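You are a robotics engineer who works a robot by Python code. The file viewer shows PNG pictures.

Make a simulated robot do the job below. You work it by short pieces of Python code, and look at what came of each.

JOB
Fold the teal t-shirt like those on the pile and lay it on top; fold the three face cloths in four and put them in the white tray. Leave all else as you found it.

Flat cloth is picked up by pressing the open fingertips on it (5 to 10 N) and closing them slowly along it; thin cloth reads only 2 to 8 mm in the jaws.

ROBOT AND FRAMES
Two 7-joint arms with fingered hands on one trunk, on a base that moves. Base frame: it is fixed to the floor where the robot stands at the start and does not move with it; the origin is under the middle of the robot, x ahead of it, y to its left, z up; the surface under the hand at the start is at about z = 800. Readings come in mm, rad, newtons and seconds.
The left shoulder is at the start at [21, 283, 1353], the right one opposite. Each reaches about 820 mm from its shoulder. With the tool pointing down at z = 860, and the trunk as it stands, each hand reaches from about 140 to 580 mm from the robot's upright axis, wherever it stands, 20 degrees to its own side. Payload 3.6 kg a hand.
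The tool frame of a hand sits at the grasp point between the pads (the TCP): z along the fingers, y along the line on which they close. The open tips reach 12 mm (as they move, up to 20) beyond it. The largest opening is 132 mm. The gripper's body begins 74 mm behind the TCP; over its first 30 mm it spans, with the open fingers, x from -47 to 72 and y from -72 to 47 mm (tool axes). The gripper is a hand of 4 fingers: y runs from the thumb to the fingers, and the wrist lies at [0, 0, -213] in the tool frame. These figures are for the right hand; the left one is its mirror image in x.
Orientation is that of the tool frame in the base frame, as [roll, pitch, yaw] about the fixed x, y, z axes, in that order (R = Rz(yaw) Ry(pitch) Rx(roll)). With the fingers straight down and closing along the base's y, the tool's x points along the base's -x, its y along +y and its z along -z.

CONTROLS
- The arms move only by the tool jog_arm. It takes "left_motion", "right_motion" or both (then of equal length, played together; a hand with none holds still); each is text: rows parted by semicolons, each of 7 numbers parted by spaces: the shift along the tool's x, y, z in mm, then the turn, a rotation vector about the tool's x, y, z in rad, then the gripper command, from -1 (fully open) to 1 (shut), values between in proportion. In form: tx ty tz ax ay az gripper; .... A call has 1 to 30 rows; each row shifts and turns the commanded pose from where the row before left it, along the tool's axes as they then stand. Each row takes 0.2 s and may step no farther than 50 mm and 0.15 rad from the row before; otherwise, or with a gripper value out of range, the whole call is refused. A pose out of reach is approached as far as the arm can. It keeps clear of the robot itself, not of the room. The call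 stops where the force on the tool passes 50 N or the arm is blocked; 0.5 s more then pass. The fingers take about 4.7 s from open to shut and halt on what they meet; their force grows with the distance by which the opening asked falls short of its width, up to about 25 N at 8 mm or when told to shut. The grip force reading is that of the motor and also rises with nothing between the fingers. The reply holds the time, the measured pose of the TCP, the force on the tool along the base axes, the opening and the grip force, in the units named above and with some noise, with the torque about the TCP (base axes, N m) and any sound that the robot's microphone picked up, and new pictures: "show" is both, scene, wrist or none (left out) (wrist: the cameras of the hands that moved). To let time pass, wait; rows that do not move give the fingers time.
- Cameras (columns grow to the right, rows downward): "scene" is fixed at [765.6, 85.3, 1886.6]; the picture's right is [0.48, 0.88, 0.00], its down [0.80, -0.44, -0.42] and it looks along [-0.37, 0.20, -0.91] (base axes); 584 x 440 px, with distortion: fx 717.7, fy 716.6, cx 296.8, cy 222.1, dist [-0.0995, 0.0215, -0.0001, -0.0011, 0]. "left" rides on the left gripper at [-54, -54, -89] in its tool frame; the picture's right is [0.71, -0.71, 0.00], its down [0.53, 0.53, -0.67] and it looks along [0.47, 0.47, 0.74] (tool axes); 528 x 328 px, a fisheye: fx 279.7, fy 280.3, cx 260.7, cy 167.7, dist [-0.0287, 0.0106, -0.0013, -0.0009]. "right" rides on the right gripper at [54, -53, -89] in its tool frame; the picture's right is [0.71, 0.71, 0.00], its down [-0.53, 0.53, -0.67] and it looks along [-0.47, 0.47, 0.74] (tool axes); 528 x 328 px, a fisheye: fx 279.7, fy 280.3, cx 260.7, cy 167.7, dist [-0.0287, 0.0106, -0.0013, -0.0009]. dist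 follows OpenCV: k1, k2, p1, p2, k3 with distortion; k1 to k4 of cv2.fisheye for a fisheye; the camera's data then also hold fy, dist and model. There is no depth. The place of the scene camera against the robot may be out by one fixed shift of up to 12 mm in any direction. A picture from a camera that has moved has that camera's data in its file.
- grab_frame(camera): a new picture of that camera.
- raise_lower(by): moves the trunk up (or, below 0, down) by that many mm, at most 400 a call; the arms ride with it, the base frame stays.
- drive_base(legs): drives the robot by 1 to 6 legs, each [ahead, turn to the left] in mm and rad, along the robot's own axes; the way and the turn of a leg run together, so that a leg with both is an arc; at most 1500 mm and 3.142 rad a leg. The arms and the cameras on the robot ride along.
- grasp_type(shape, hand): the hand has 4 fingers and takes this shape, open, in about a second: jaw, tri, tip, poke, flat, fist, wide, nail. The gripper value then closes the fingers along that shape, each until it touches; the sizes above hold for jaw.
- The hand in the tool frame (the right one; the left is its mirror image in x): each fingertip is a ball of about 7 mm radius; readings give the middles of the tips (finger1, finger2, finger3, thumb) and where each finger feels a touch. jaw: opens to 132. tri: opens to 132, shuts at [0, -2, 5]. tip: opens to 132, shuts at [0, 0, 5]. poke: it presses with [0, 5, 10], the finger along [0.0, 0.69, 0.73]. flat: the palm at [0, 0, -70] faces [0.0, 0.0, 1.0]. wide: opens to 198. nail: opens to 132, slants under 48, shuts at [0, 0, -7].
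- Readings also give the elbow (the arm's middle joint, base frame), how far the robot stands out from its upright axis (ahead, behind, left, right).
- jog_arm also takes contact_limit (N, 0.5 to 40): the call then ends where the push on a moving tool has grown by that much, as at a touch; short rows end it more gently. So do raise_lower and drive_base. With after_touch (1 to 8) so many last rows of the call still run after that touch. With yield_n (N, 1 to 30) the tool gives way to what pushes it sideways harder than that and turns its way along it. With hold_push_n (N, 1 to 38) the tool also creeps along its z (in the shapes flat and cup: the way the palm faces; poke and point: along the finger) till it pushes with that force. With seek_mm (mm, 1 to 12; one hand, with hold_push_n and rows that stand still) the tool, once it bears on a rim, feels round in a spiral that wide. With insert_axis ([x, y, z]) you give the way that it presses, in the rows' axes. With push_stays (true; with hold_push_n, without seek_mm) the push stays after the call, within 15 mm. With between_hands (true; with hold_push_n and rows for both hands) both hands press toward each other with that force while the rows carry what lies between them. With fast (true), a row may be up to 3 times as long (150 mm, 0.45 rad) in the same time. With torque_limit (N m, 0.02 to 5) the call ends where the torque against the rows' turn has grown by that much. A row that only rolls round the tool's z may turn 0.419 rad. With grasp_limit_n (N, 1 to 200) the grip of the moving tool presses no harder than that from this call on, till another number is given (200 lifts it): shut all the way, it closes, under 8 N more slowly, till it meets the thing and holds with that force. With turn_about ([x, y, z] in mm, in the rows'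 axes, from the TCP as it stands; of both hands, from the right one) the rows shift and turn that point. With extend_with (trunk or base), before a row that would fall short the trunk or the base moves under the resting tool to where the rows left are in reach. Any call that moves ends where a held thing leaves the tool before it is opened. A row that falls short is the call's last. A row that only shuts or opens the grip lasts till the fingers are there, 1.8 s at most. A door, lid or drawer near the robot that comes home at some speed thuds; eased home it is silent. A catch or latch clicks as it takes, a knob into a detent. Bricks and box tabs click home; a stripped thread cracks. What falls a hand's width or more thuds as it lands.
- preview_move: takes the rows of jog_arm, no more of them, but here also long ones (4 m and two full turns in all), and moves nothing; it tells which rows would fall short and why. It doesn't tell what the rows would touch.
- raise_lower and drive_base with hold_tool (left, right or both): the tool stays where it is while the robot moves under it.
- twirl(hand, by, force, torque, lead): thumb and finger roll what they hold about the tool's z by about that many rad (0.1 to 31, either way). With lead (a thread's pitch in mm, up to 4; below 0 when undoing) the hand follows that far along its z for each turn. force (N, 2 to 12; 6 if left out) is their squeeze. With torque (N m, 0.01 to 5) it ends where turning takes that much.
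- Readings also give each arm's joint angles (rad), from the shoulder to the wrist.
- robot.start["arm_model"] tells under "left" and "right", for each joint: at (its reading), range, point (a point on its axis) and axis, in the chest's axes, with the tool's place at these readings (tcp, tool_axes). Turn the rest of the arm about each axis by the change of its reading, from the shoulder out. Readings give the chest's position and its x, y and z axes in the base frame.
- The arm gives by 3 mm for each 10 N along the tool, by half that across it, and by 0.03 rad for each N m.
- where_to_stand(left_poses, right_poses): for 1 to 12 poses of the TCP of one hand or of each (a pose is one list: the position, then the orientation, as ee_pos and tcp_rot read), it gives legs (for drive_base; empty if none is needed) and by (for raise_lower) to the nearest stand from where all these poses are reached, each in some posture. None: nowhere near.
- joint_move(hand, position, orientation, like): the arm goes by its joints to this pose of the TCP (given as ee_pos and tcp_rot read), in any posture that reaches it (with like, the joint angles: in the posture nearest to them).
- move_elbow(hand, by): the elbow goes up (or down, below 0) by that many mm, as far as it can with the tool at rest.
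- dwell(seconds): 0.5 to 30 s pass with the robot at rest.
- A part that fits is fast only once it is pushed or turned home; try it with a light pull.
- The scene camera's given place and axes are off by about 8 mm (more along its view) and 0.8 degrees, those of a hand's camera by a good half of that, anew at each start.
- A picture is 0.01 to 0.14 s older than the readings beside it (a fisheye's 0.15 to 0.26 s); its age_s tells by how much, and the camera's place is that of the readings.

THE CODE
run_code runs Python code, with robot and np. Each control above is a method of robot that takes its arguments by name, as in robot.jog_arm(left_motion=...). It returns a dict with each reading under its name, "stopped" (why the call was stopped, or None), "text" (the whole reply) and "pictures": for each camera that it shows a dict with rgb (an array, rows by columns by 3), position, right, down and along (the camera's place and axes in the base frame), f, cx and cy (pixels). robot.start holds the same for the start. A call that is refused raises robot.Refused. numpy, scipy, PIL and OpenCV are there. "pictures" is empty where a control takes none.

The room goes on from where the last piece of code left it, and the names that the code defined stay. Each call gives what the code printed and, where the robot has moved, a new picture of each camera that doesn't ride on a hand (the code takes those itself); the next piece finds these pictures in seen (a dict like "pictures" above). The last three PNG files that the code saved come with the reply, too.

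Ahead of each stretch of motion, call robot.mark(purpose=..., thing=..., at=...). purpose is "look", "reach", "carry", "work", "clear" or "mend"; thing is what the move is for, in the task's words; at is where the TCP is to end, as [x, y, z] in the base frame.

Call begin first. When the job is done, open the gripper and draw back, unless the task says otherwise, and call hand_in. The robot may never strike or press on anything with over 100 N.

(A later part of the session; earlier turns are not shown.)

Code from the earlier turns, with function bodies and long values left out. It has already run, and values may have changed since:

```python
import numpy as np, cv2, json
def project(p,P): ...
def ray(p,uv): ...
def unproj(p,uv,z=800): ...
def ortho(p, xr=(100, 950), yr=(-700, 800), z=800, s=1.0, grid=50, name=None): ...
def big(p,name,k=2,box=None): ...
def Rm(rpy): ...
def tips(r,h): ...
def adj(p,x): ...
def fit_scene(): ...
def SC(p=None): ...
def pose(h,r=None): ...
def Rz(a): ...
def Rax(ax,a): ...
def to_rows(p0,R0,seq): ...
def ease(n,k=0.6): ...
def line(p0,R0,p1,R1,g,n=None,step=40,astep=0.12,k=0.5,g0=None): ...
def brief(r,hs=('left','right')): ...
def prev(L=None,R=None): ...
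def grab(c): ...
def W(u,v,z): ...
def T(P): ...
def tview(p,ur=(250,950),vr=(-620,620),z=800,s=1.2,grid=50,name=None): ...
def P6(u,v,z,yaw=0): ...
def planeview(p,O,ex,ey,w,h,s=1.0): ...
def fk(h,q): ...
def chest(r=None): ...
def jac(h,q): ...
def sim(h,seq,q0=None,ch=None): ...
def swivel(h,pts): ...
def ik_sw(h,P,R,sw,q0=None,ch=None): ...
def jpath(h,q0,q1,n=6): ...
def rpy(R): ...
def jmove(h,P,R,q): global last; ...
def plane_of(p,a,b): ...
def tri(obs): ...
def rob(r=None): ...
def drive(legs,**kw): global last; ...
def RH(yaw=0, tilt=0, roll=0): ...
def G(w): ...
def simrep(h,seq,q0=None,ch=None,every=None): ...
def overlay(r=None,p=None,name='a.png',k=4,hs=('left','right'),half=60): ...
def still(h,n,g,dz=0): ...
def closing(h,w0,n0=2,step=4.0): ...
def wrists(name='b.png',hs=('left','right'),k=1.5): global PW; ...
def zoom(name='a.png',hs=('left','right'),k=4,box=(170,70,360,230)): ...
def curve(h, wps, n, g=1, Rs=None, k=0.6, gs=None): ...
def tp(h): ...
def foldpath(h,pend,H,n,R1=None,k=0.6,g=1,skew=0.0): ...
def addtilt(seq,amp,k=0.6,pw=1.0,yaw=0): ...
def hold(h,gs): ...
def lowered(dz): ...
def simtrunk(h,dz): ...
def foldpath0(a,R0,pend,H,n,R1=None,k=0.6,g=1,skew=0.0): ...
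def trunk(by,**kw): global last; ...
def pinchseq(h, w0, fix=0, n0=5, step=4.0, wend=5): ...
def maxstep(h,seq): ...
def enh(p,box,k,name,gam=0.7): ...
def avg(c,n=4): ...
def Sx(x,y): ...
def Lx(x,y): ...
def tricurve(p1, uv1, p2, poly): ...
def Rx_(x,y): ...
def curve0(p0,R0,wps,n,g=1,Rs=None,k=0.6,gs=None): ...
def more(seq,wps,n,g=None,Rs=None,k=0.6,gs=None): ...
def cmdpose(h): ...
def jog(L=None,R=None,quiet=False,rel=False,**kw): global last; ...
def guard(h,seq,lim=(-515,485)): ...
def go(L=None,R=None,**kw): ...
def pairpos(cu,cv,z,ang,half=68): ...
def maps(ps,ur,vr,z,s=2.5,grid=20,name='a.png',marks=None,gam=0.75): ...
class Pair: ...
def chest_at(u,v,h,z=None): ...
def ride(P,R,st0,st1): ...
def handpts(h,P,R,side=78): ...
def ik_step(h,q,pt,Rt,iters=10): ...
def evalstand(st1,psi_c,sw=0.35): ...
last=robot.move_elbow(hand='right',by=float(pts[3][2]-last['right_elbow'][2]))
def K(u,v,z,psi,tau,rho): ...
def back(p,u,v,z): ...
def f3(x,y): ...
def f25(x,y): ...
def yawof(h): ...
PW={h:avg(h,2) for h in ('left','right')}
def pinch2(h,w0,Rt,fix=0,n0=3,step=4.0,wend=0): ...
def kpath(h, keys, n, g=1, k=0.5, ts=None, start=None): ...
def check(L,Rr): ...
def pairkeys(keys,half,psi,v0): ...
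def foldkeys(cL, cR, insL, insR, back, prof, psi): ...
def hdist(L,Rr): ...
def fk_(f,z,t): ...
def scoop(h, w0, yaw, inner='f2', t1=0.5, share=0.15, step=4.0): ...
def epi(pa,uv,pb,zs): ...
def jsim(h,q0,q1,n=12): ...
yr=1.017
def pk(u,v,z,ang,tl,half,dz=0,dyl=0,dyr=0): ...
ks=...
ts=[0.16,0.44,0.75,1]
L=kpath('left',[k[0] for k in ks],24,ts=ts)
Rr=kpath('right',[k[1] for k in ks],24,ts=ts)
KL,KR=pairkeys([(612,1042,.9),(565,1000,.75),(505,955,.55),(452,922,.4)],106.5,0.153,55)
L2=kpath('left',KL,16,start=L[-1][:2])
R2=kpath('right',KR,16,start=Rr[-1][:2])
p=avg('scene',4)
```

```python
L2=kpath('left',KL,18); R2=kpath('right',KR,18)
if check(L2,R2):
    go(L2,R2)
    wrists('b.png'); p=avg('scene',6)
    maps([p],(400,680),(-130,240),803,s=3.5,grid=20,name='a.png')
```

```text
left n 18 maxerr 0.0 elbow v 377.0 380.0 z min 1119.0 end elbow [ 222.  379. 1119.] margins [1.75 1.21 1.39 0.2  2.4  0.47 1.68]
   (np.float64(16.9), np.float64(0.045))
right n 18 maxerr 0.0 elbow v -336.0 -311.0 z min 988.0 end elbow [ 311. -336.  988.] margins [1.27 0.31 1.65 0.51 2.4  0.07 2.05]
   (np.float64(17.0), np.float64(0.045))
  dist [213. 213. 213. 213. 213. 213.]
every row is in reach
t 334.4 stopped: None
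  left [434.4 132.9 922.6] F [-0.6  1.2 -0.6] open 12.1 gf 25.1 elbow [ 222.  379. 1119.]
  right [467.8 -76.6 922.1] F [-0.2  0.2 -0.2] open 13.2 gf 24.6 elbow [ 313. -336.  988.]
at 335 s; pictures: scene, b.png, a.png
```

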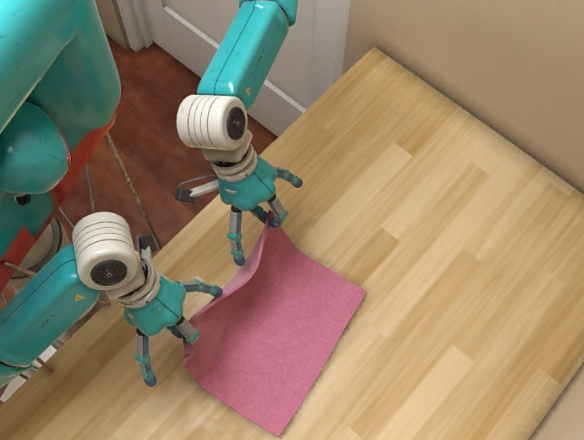

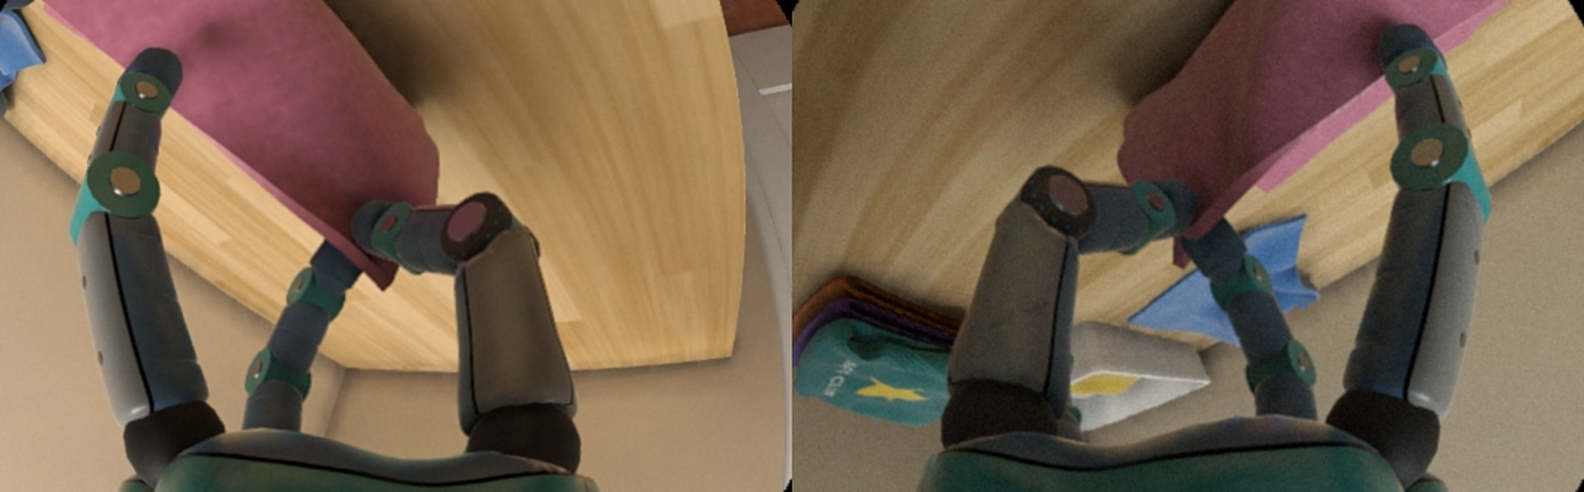

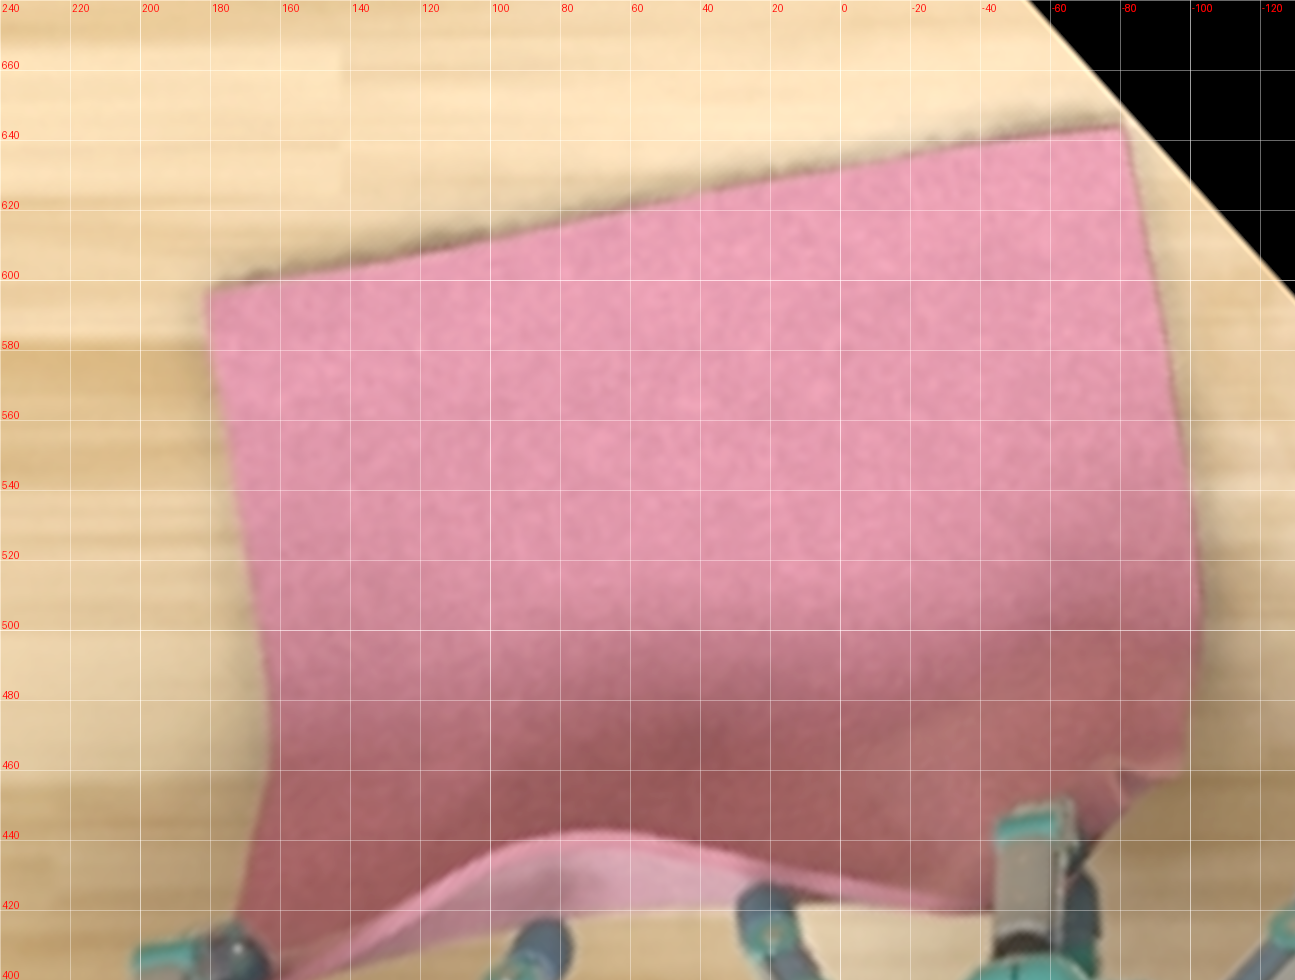

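```python
psi=0.181; cL=(596.,182.); cR=(644.,-81.)
KL,KR=foldkeys(cL,cR,23,25,20,[(115,918,0.3,1.5),(70,900,0.18,1),(35,868,0.08,0.5),(10,838,0.0,0)],psi)
L=kpath('left',KL,16); Rr=kpath('right',KR,16)
if check(L,Rr):
    go(L,Rr)
    wrists('b.png'); p=avg('scene',6)
    maps([p],(430,680),(-130,240),808,s=3.5,grid=20,name='a.png',marks=np.vstack([T(tips(last,'left')),T(tips(last,'right'))]))
```

```text
left n 16 maxerr 0.0 elbow v 297.0 377.0 z min 1119.0 end elbow [ 329.  297. 1121.] margins [1.77 0.89 1.4  0.22 1.87 0.47 1.69]
   (np.float64(13.4), np.float64(0.033))
right n 16 maxerr 0.0 elbow v -336.0 -281.0 z min 989.0 end elbow [ 421. -281. 1038.] margins [1.29 0.26 1.67 0.51 2.55 0.06 2.06]
   (np.float64(14.0), np.float64(0.034))
  dist [213. 216. 217. 218. 219. 219.]
every row is in reach
t 338.2 stopped: None
  left [571.6 154.2 838.5] F [-0.2 -0.2  0.1] open 11.9 gf 25.1 elbow [ 327.  297. 1119.]
  right [609.3 -61.5 837.5] F [-0.3 -0.2  0.5] open 13.0 gf 25.6 elbow [ 435. -294. 1040.]
at 338 s; pictures: scene, b.png, a.png
```

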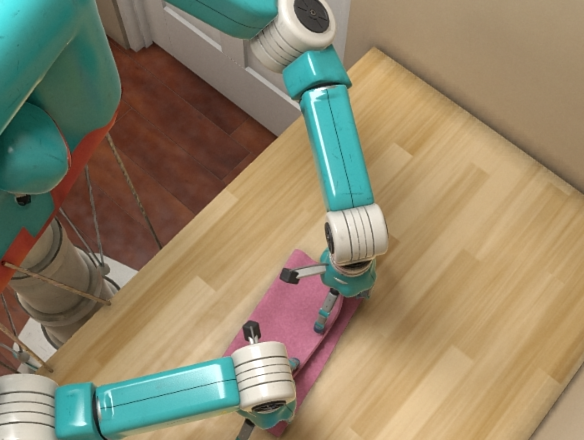

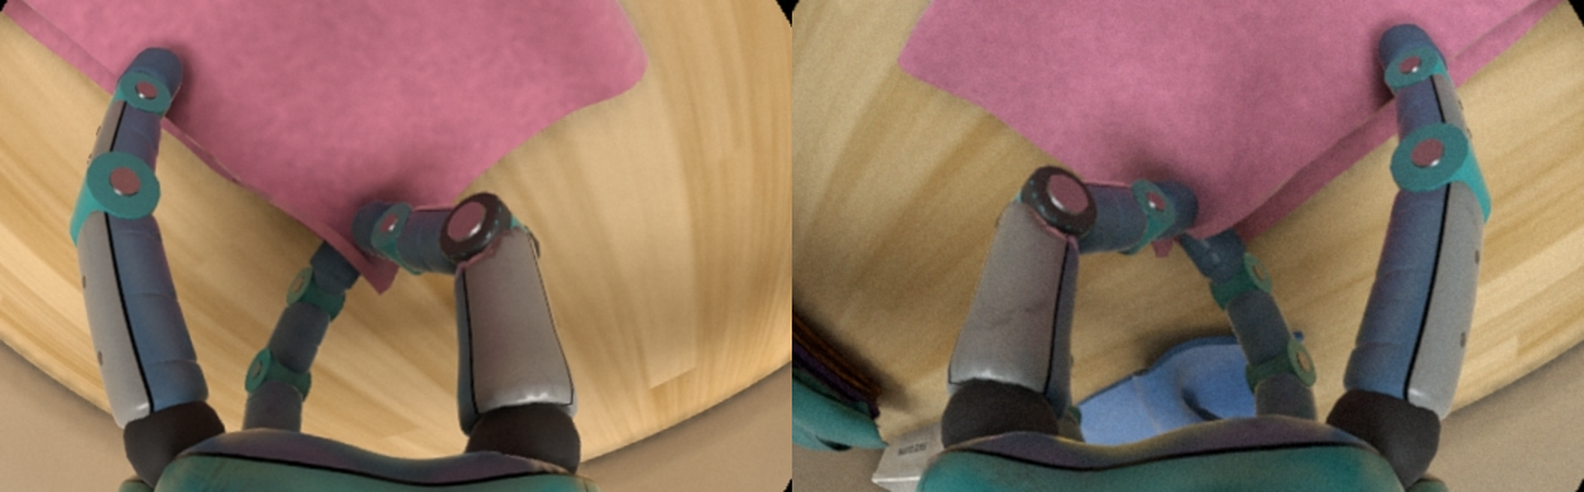

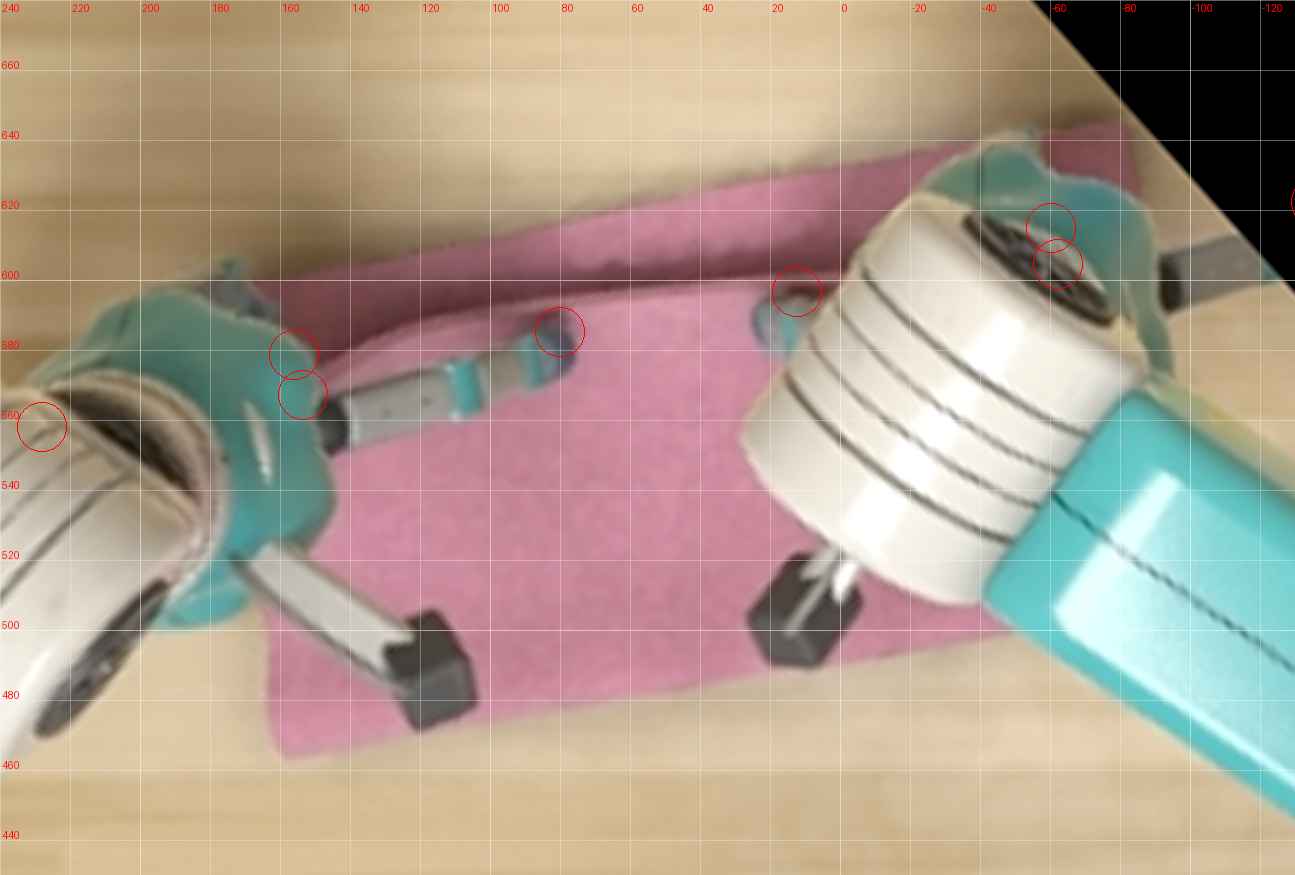

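```python
n_=np.array([np.cos(psi),np.sin(psi),0])
aL=tp('left')+n_*8; aR=tp('right')+n_*12
L=kpath('left',[(aL[0],aL[1],825,psi,0)],4); Rr=kpath('right',[(aR[0],aR[1],825,psi,0)],4)
if check(L,Rr):
    go(L,Rr)
    wrists('b.png'); p=avg('scene',6)
    maps([p],(430,680),(-130,240),808,s=3.5,grid=20,name='a.png',marks=np.vstack([T(tips(last,'left')),T(tips(last,'right'))]))
```

```text
left n 4 maxerr 0.0 elbow v 286.0 294.0 z min 1116.0 end elbow [ 333.  286. 1116.] margins [2.   0.84 1.47 1.19 1.88 0.62 2.21]
   (np.float64(4.7), np.float64(0.002))
right n 4 maxerr 0.0 elbow v -292.0 -287.0 z min 1041.0 end elbow [ 443. -287. 1047.] margins [1.72 0.32 2.09 1.08 2.64 0.32 2.24]
   (np.float64(5.2), np.float64(0.004))
  dist [219. 219.]
every row is in reach
t 339.4 stopped: None
  left [579.6 155.9 825.2] F [ 0.1 -0.   0.1] open 11.9 gf 25.0 elbow [ 332.  287. 1116.]
  right [621.7 -58.5 824.7] F [-0.2  0.1  0.5] open 13.0 gf 25.2 elbow [ 443. -287. 1048.]
at 339 s; pictures: scene, b.png, a.png
```

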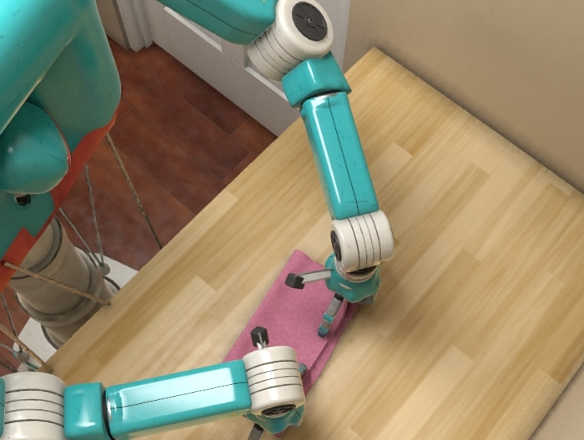

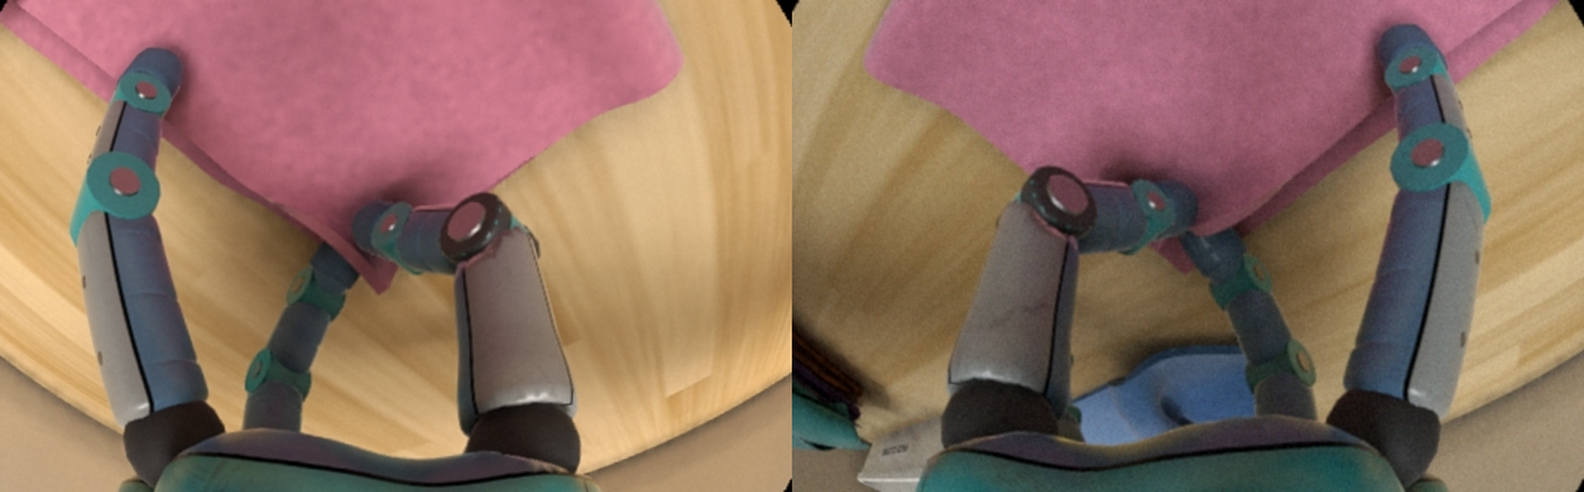

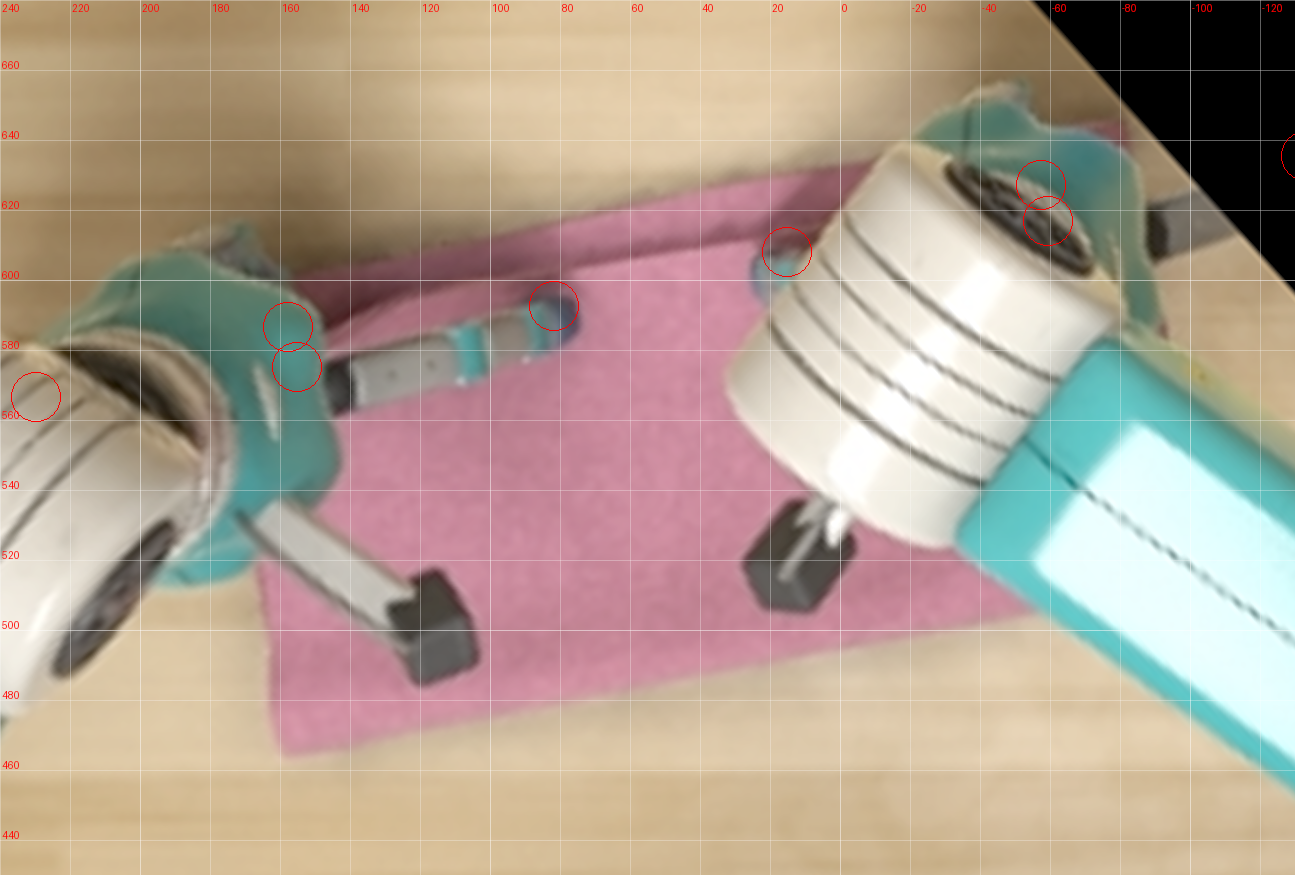

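```python
S={}
for h in ('left','right'):
    p0,R0=cmdpose(h); a=T(p0)
    s=[(W(*(a+n_*d+[0,0,dz])),R0,G(w)) for d,dz,w in ((4,0,0),(8,0,0),(9,0,0),(9,0,14),(9,1,22),(9,2,28),(10,4,32))]
    S[h]=s
aL=T(S['left'][-1][0]); aR=T(S['right'][-1][0])
yl=psi-np.pi/2
L=S['left']+kpath('left',[(*(aL+n_*12+[0,0,16]),psi,0),(*(aL+n_*10+[0,8,45]),psi-0.1,0),(560,172,872,psi-0.9,0.02),(533,168,856,yl,0.06)],23,g=G(34),ts=[0.14,0.3,0.68,1],start=S['left'][-1][:2],k=0.3)
Rr=S['right']+kpath('right',[(*(aR+n_*12+[0,0,16]),psi,0),(*(aR+n_*20+[0,-15,45]),psi+0.05,0),(665,-180,895,0.7,0.1),(660,-265,895,1.2,0.15)],23,g=G(40),ts=[0.14,0.3,0.68,1],start=S['right'][-1][:2],k=0.3)
print(hdist(L,Rr))
if check(L,Rr):
    robot.mark(purpose='reach',thing='pink face cloth',at=[float(x) for x in W(533,168,817)])
    go(L,Rr)
    wrists('b.png'); p=avg('scene',6); PK=p
    maps([p,PW['left']],(430,680),(-130,240),808,s=2.1,grid=20,name='a.png',marks=T(tips(last,'left')))
```

```text
[ 13.  13.  13.  13.  13.  13.  13.  12.  11.  12.  13.  18.  25.  34.
  44.  61.  83. 109. 137. 166. 195. 222. 247. 262. 276. 290. 303. 316.
 328. 340.]
left n 30 maxerr 0.0 elbow v 278.0 348.0 z min 1117.0 end elbow [ 312.  348. 1157.] margins [2.01 0.82 1.3  0.96 1.72 0.58 2.27]
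   (np.float64(11.0), np.float64(0.107))
right n 30 maxerr 0.0 elbow v -499.0 -279.0 z min 1038.0 end elbow [ 451. -499. 1049.] margins [1.51 0.31 2.1  0.74 2.14 0.19 2.26]
   (np.float64(18.0), np.float64(0.074))
  dist [219. 219. 219. 217. 229. 258. 312. 367. 406. 437.]
every row is in reach
t 345.9 stopped: None
  left [533.  168.1 855.9] F [-0.1 -0.6 -0.1] open 34.1 gf 0.0 elbow [ 313.  350. 1160.]
  right [ 659.8 -265.5  894.8] F [0.2 0.  0.4] open 37.8 gf 0.0 elbow [ 451. -499. 1048.]
at 346 s; pictures: scene, b.png, a.png
```

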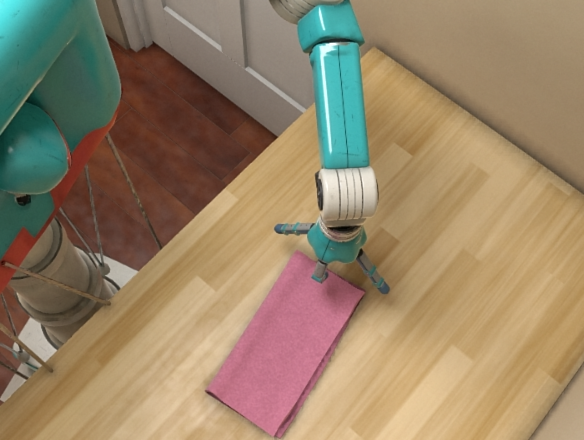

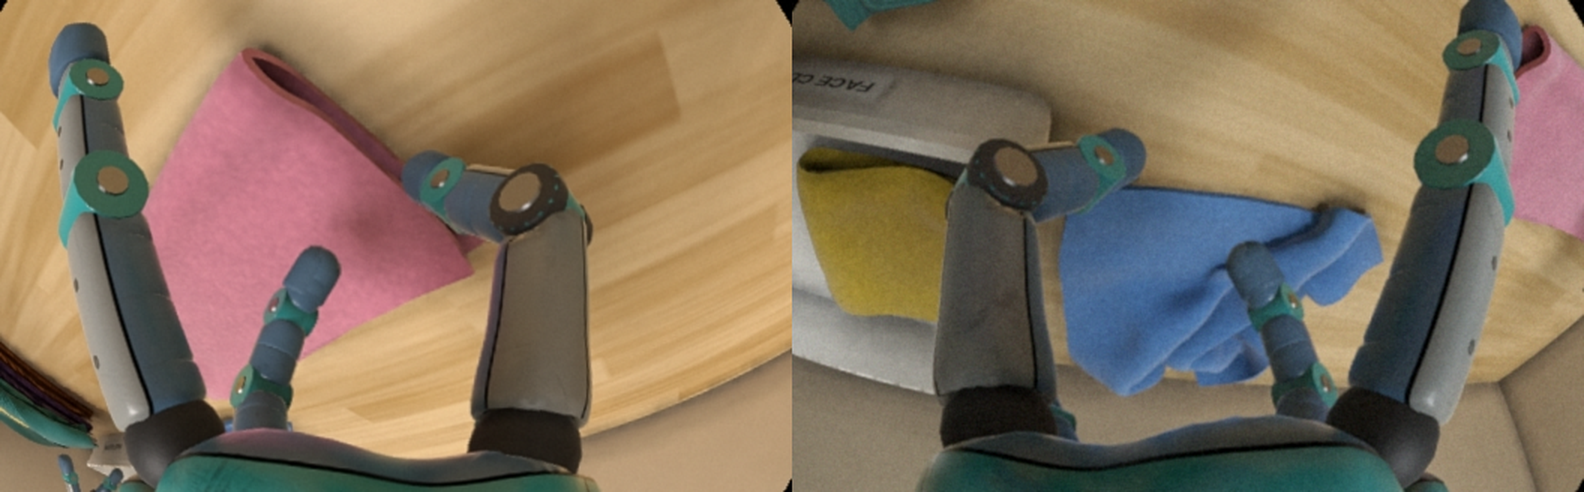

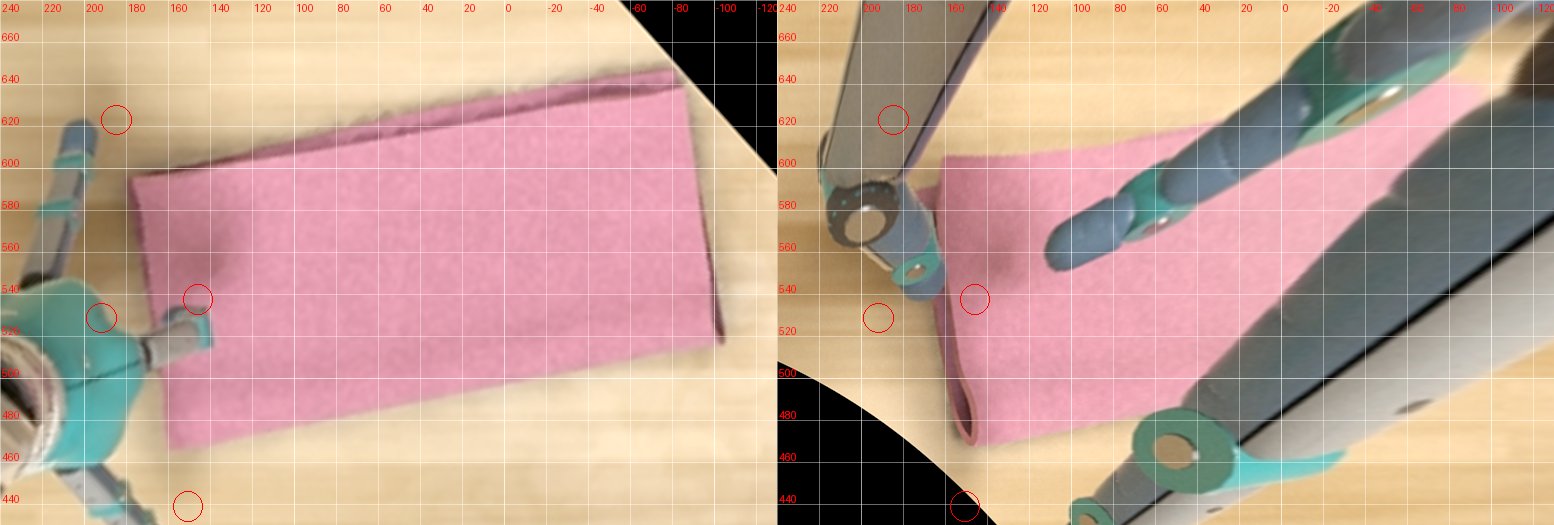

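```python
PB2=avg('right',4)
L=kpath('left',[(534,156,838,yl,0.07),(534.5,152.5,822,yl,0.07)],6,g=G(34))
go(L)
jog(hold('left',[G(34)]*5),rel=True,hold_push_n=7)
print(T(tips(last,'left')).round(1), last.get('left_touch'))
wrists('b.png',hs=('left',),k=2.5)
```

```text
t 347.4 stopped: None
  left [533.8 153.1 821.7] F [-0.  -0.1  0.5] open 34.1 gf 0.0 elbow [ 317.  332. 1140.]
t 348.9 stopped: None
  left [534.2 151.9 817.7] F [-1.6  0.5  8. ] open 33.4 gf 0.0 elbow [ 316.  330. 1137.]
[[439.8 134.9 826. ]
 [538.4 129.4 814.2]
 [624.2 167.8 823.7]
 [530.  174.7 810.9]] None
at 349 s; pictures: scene, b.png
```

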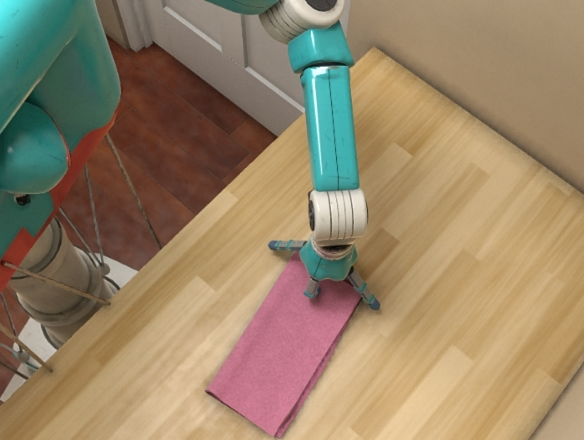

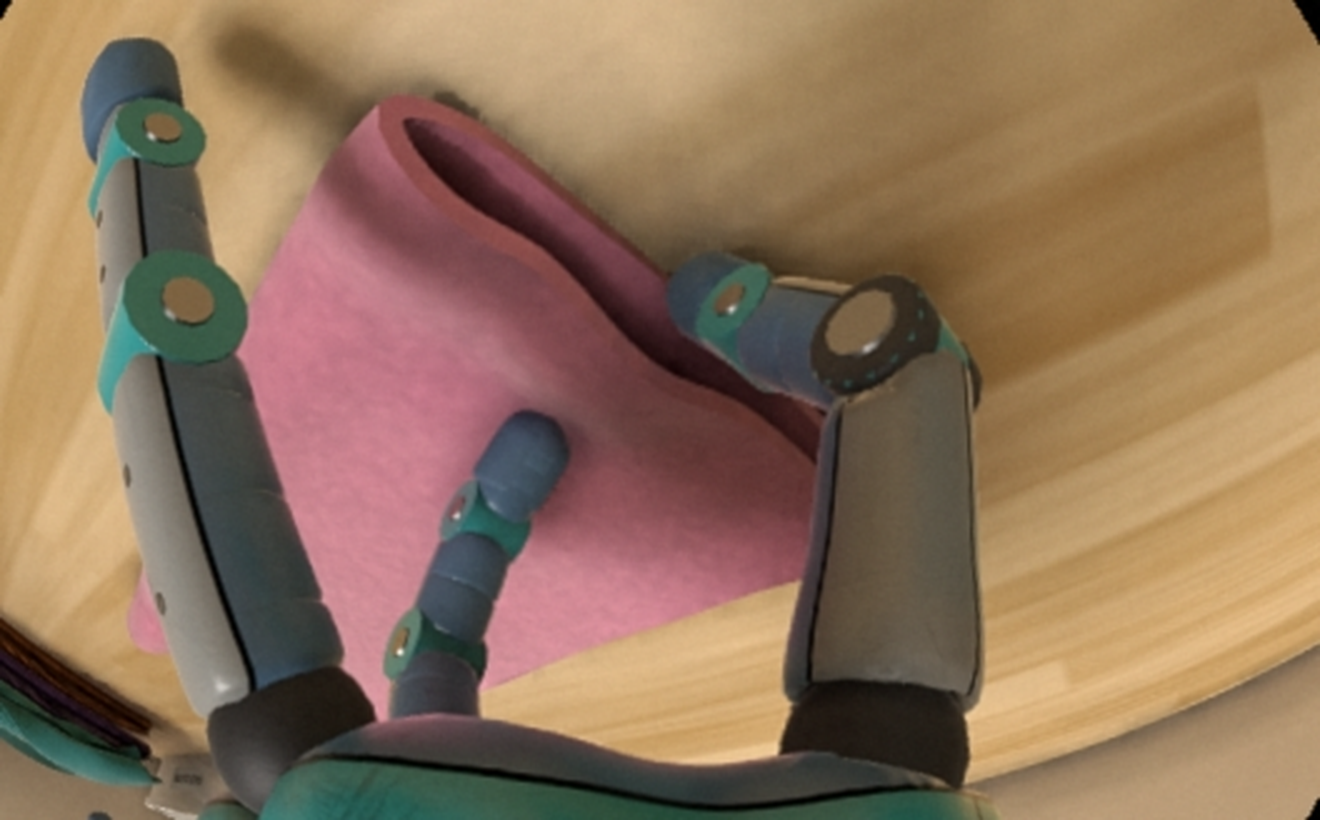

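```python
jog(pinch2('left',34,RH(yl,0.115),fix=0.6,n0=2,step=3.5),rel=True,hold_push_n=7)
print(T(tips(last,'left')).round(1), last.get('left_touch'))
wrists('b.png',hs=('left',),k=2.5)
```

```text
t 351.6 stopped: None
  left [536.2 144.9 815. ] F [0.1 1.7 6.5] open 16.5 gf 25.4 elbow [ 314.  328. 1133.]
[[462.5 130.2 811.4]
 [537.1 137.6 815.8]
 [610.9 158.5 811.3]
 [534.7 153.  812.3]] None
at 352 s; pictures: scene, b.png
```

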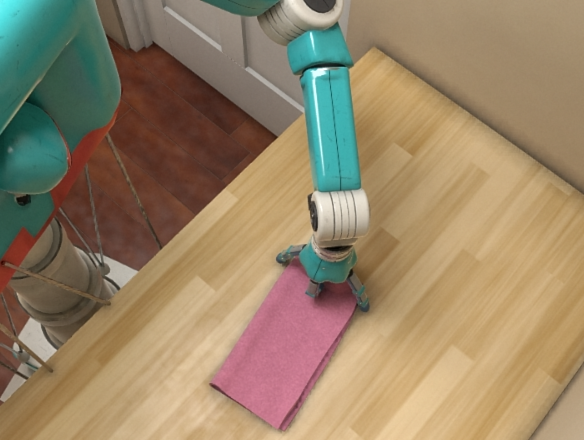

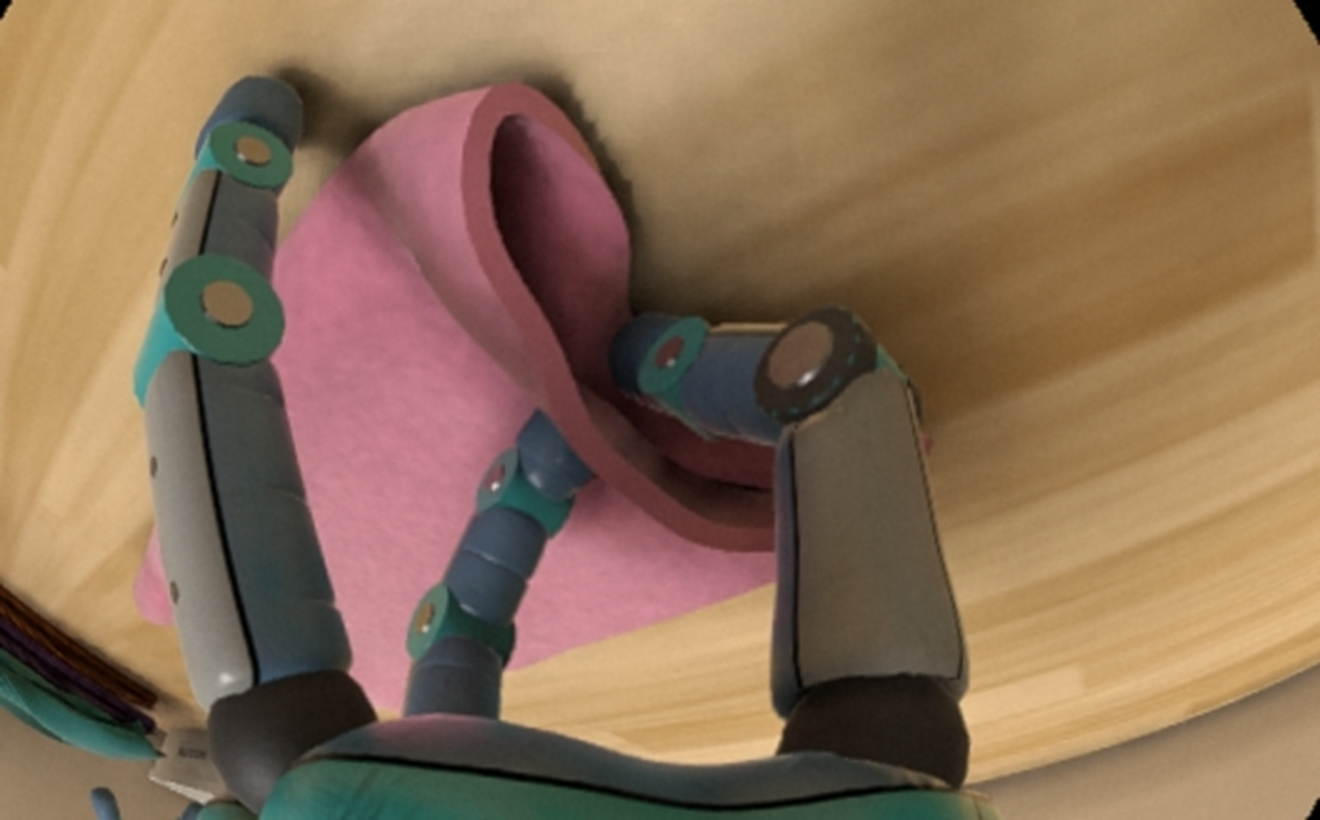

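```python
p=avg('scene',4); maps([p],(430,680),(-130,240),808,s=3.0,grid=20,name='c.png')
a0=tp('left')[:2]; a1=np.array([574.,-62.]); d_=(a1-a0)
def fk_(f,z,t): 
    q=a0+d_*f; return (q[0],q[1],z,yl,t)
L=kpath('left',[fk_(0.03,843,0.115),fk_(0.14,876,0.1)],7,g=1)
if check(L,None):
    robot.mark(purpose='work',thing='pink face cloth',at=[float(x) for x in W(*a1,832)])
    go(L)
    p=avg('scene',3); wrists('b.png',hs=('left',),k=2.5)
    maps([p],(430,680),(-130,240),808,s=3.0,grid=20,name='a.png',marks=T(tips(last,'left')))
```

```text
left n 7 maxerr 0.0 elbow v 328.0 334.0 z min 1135.0 end elbow [ 332.  328. 1157.] margins [2.02 1.01 1.28 0.93 1.7  0.72 2.31]
   (np.float64(12.5), np.float64(0.005))
every row is in reach
t 353.4 stopped: None
  left [541.1 114.4 875.5] F [-0.2 -0.2 -0.2] open 16.1 gf 25.3 elbow [ 331.  329. 1156.]
at 354 s; pictures: scene, c.png, b.png, a.png
```

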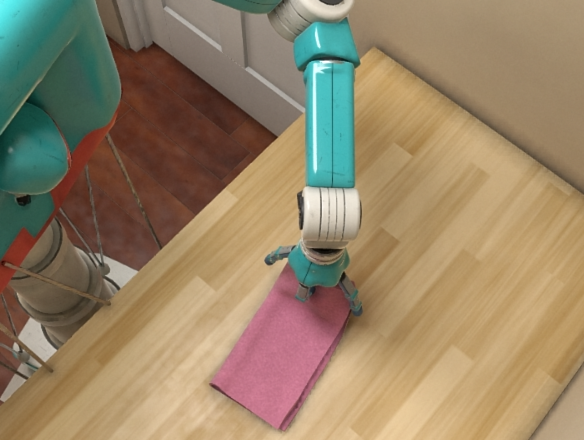

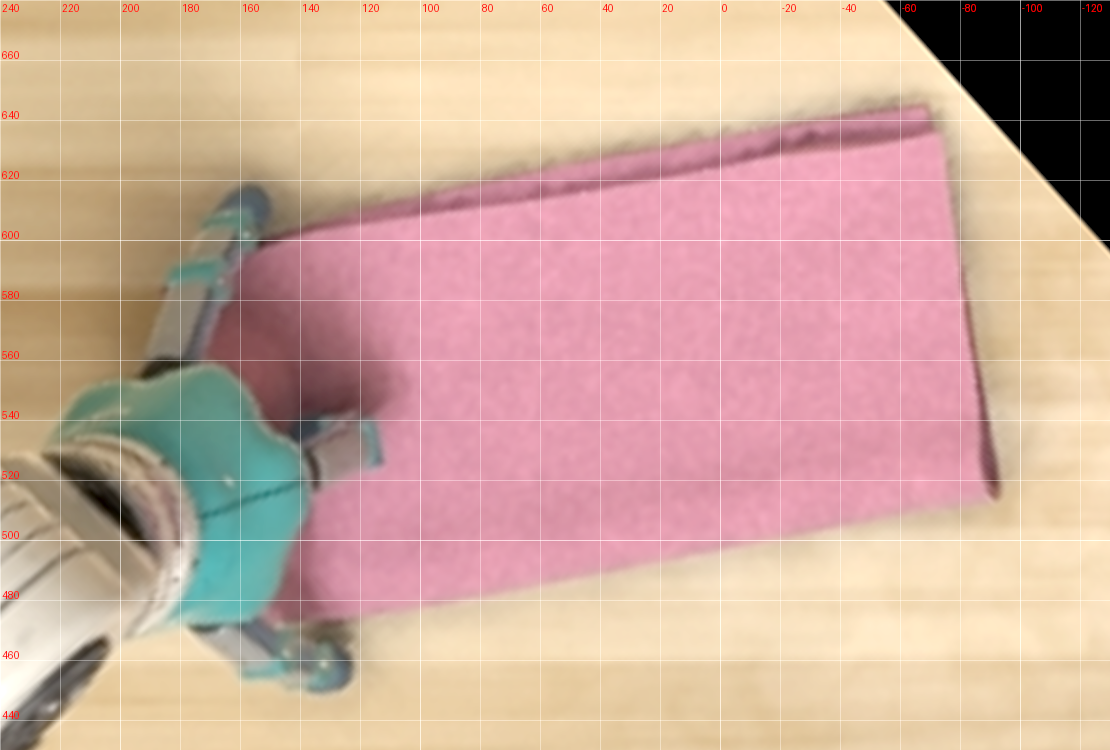

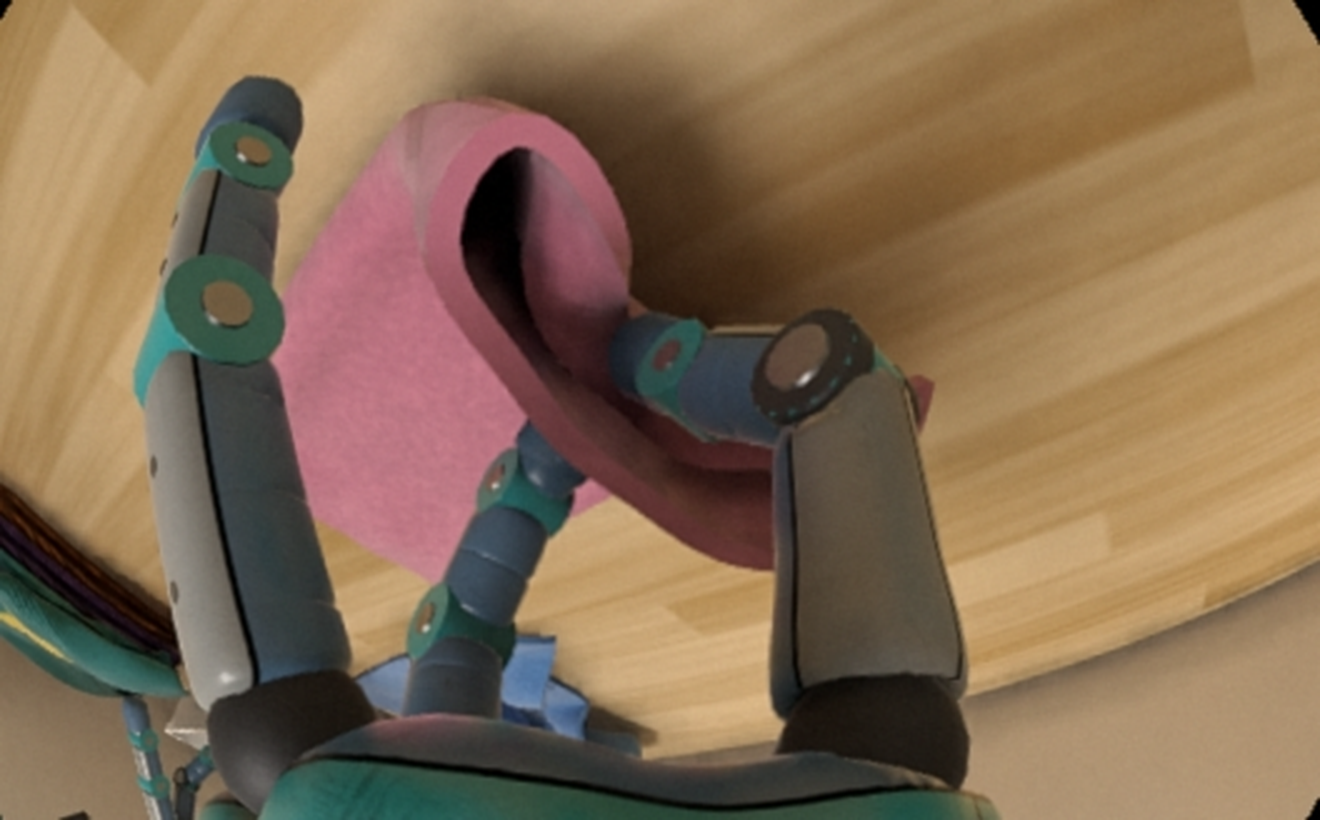

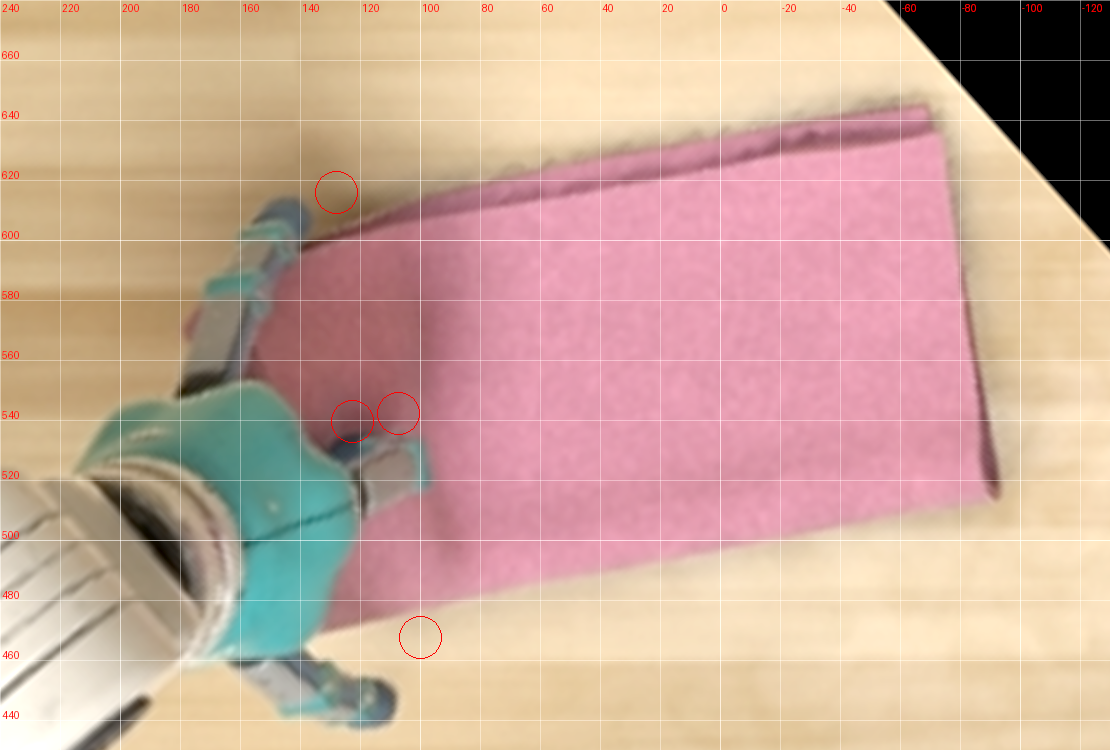

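```python
a1=np.array([570.,-48.]); d_=(a1-a0)
L=kpath('left',[fk_(0.3,895,0.06),fk_(0.5,903,0.0),fk_(0.72,885,-0.1),fk_(0.94,845,-0.2)],16,g=1)
if check(L,None):
    go(L)
    p=avg('scene',4); wrists('b.png')
    maps([p,PW['left']],(450,680),(-120,120),810,s=3.2,grid=20,name='a.png',marks=T(tips(last,'left')))
```

```text
left n 16 maxerr 0.0 elbow v 131.0 325.0 z min 1148.0 end elbow [ 400.  131. 1148.] margins [1.85 0.36 1.14 0.92 1.71 0.52 2.46]
   (np.float64(14.9), np.float64(0.031))
every row is in reach
t 357.0 stopped: None
  left [567.5 -36.  844.7] F [0.4 0.6 0.3] open 15.8 gf 24.8 elbow [ 399.  135. 1146.]
at 357 s; pictures: scene, b.png, a.png
```

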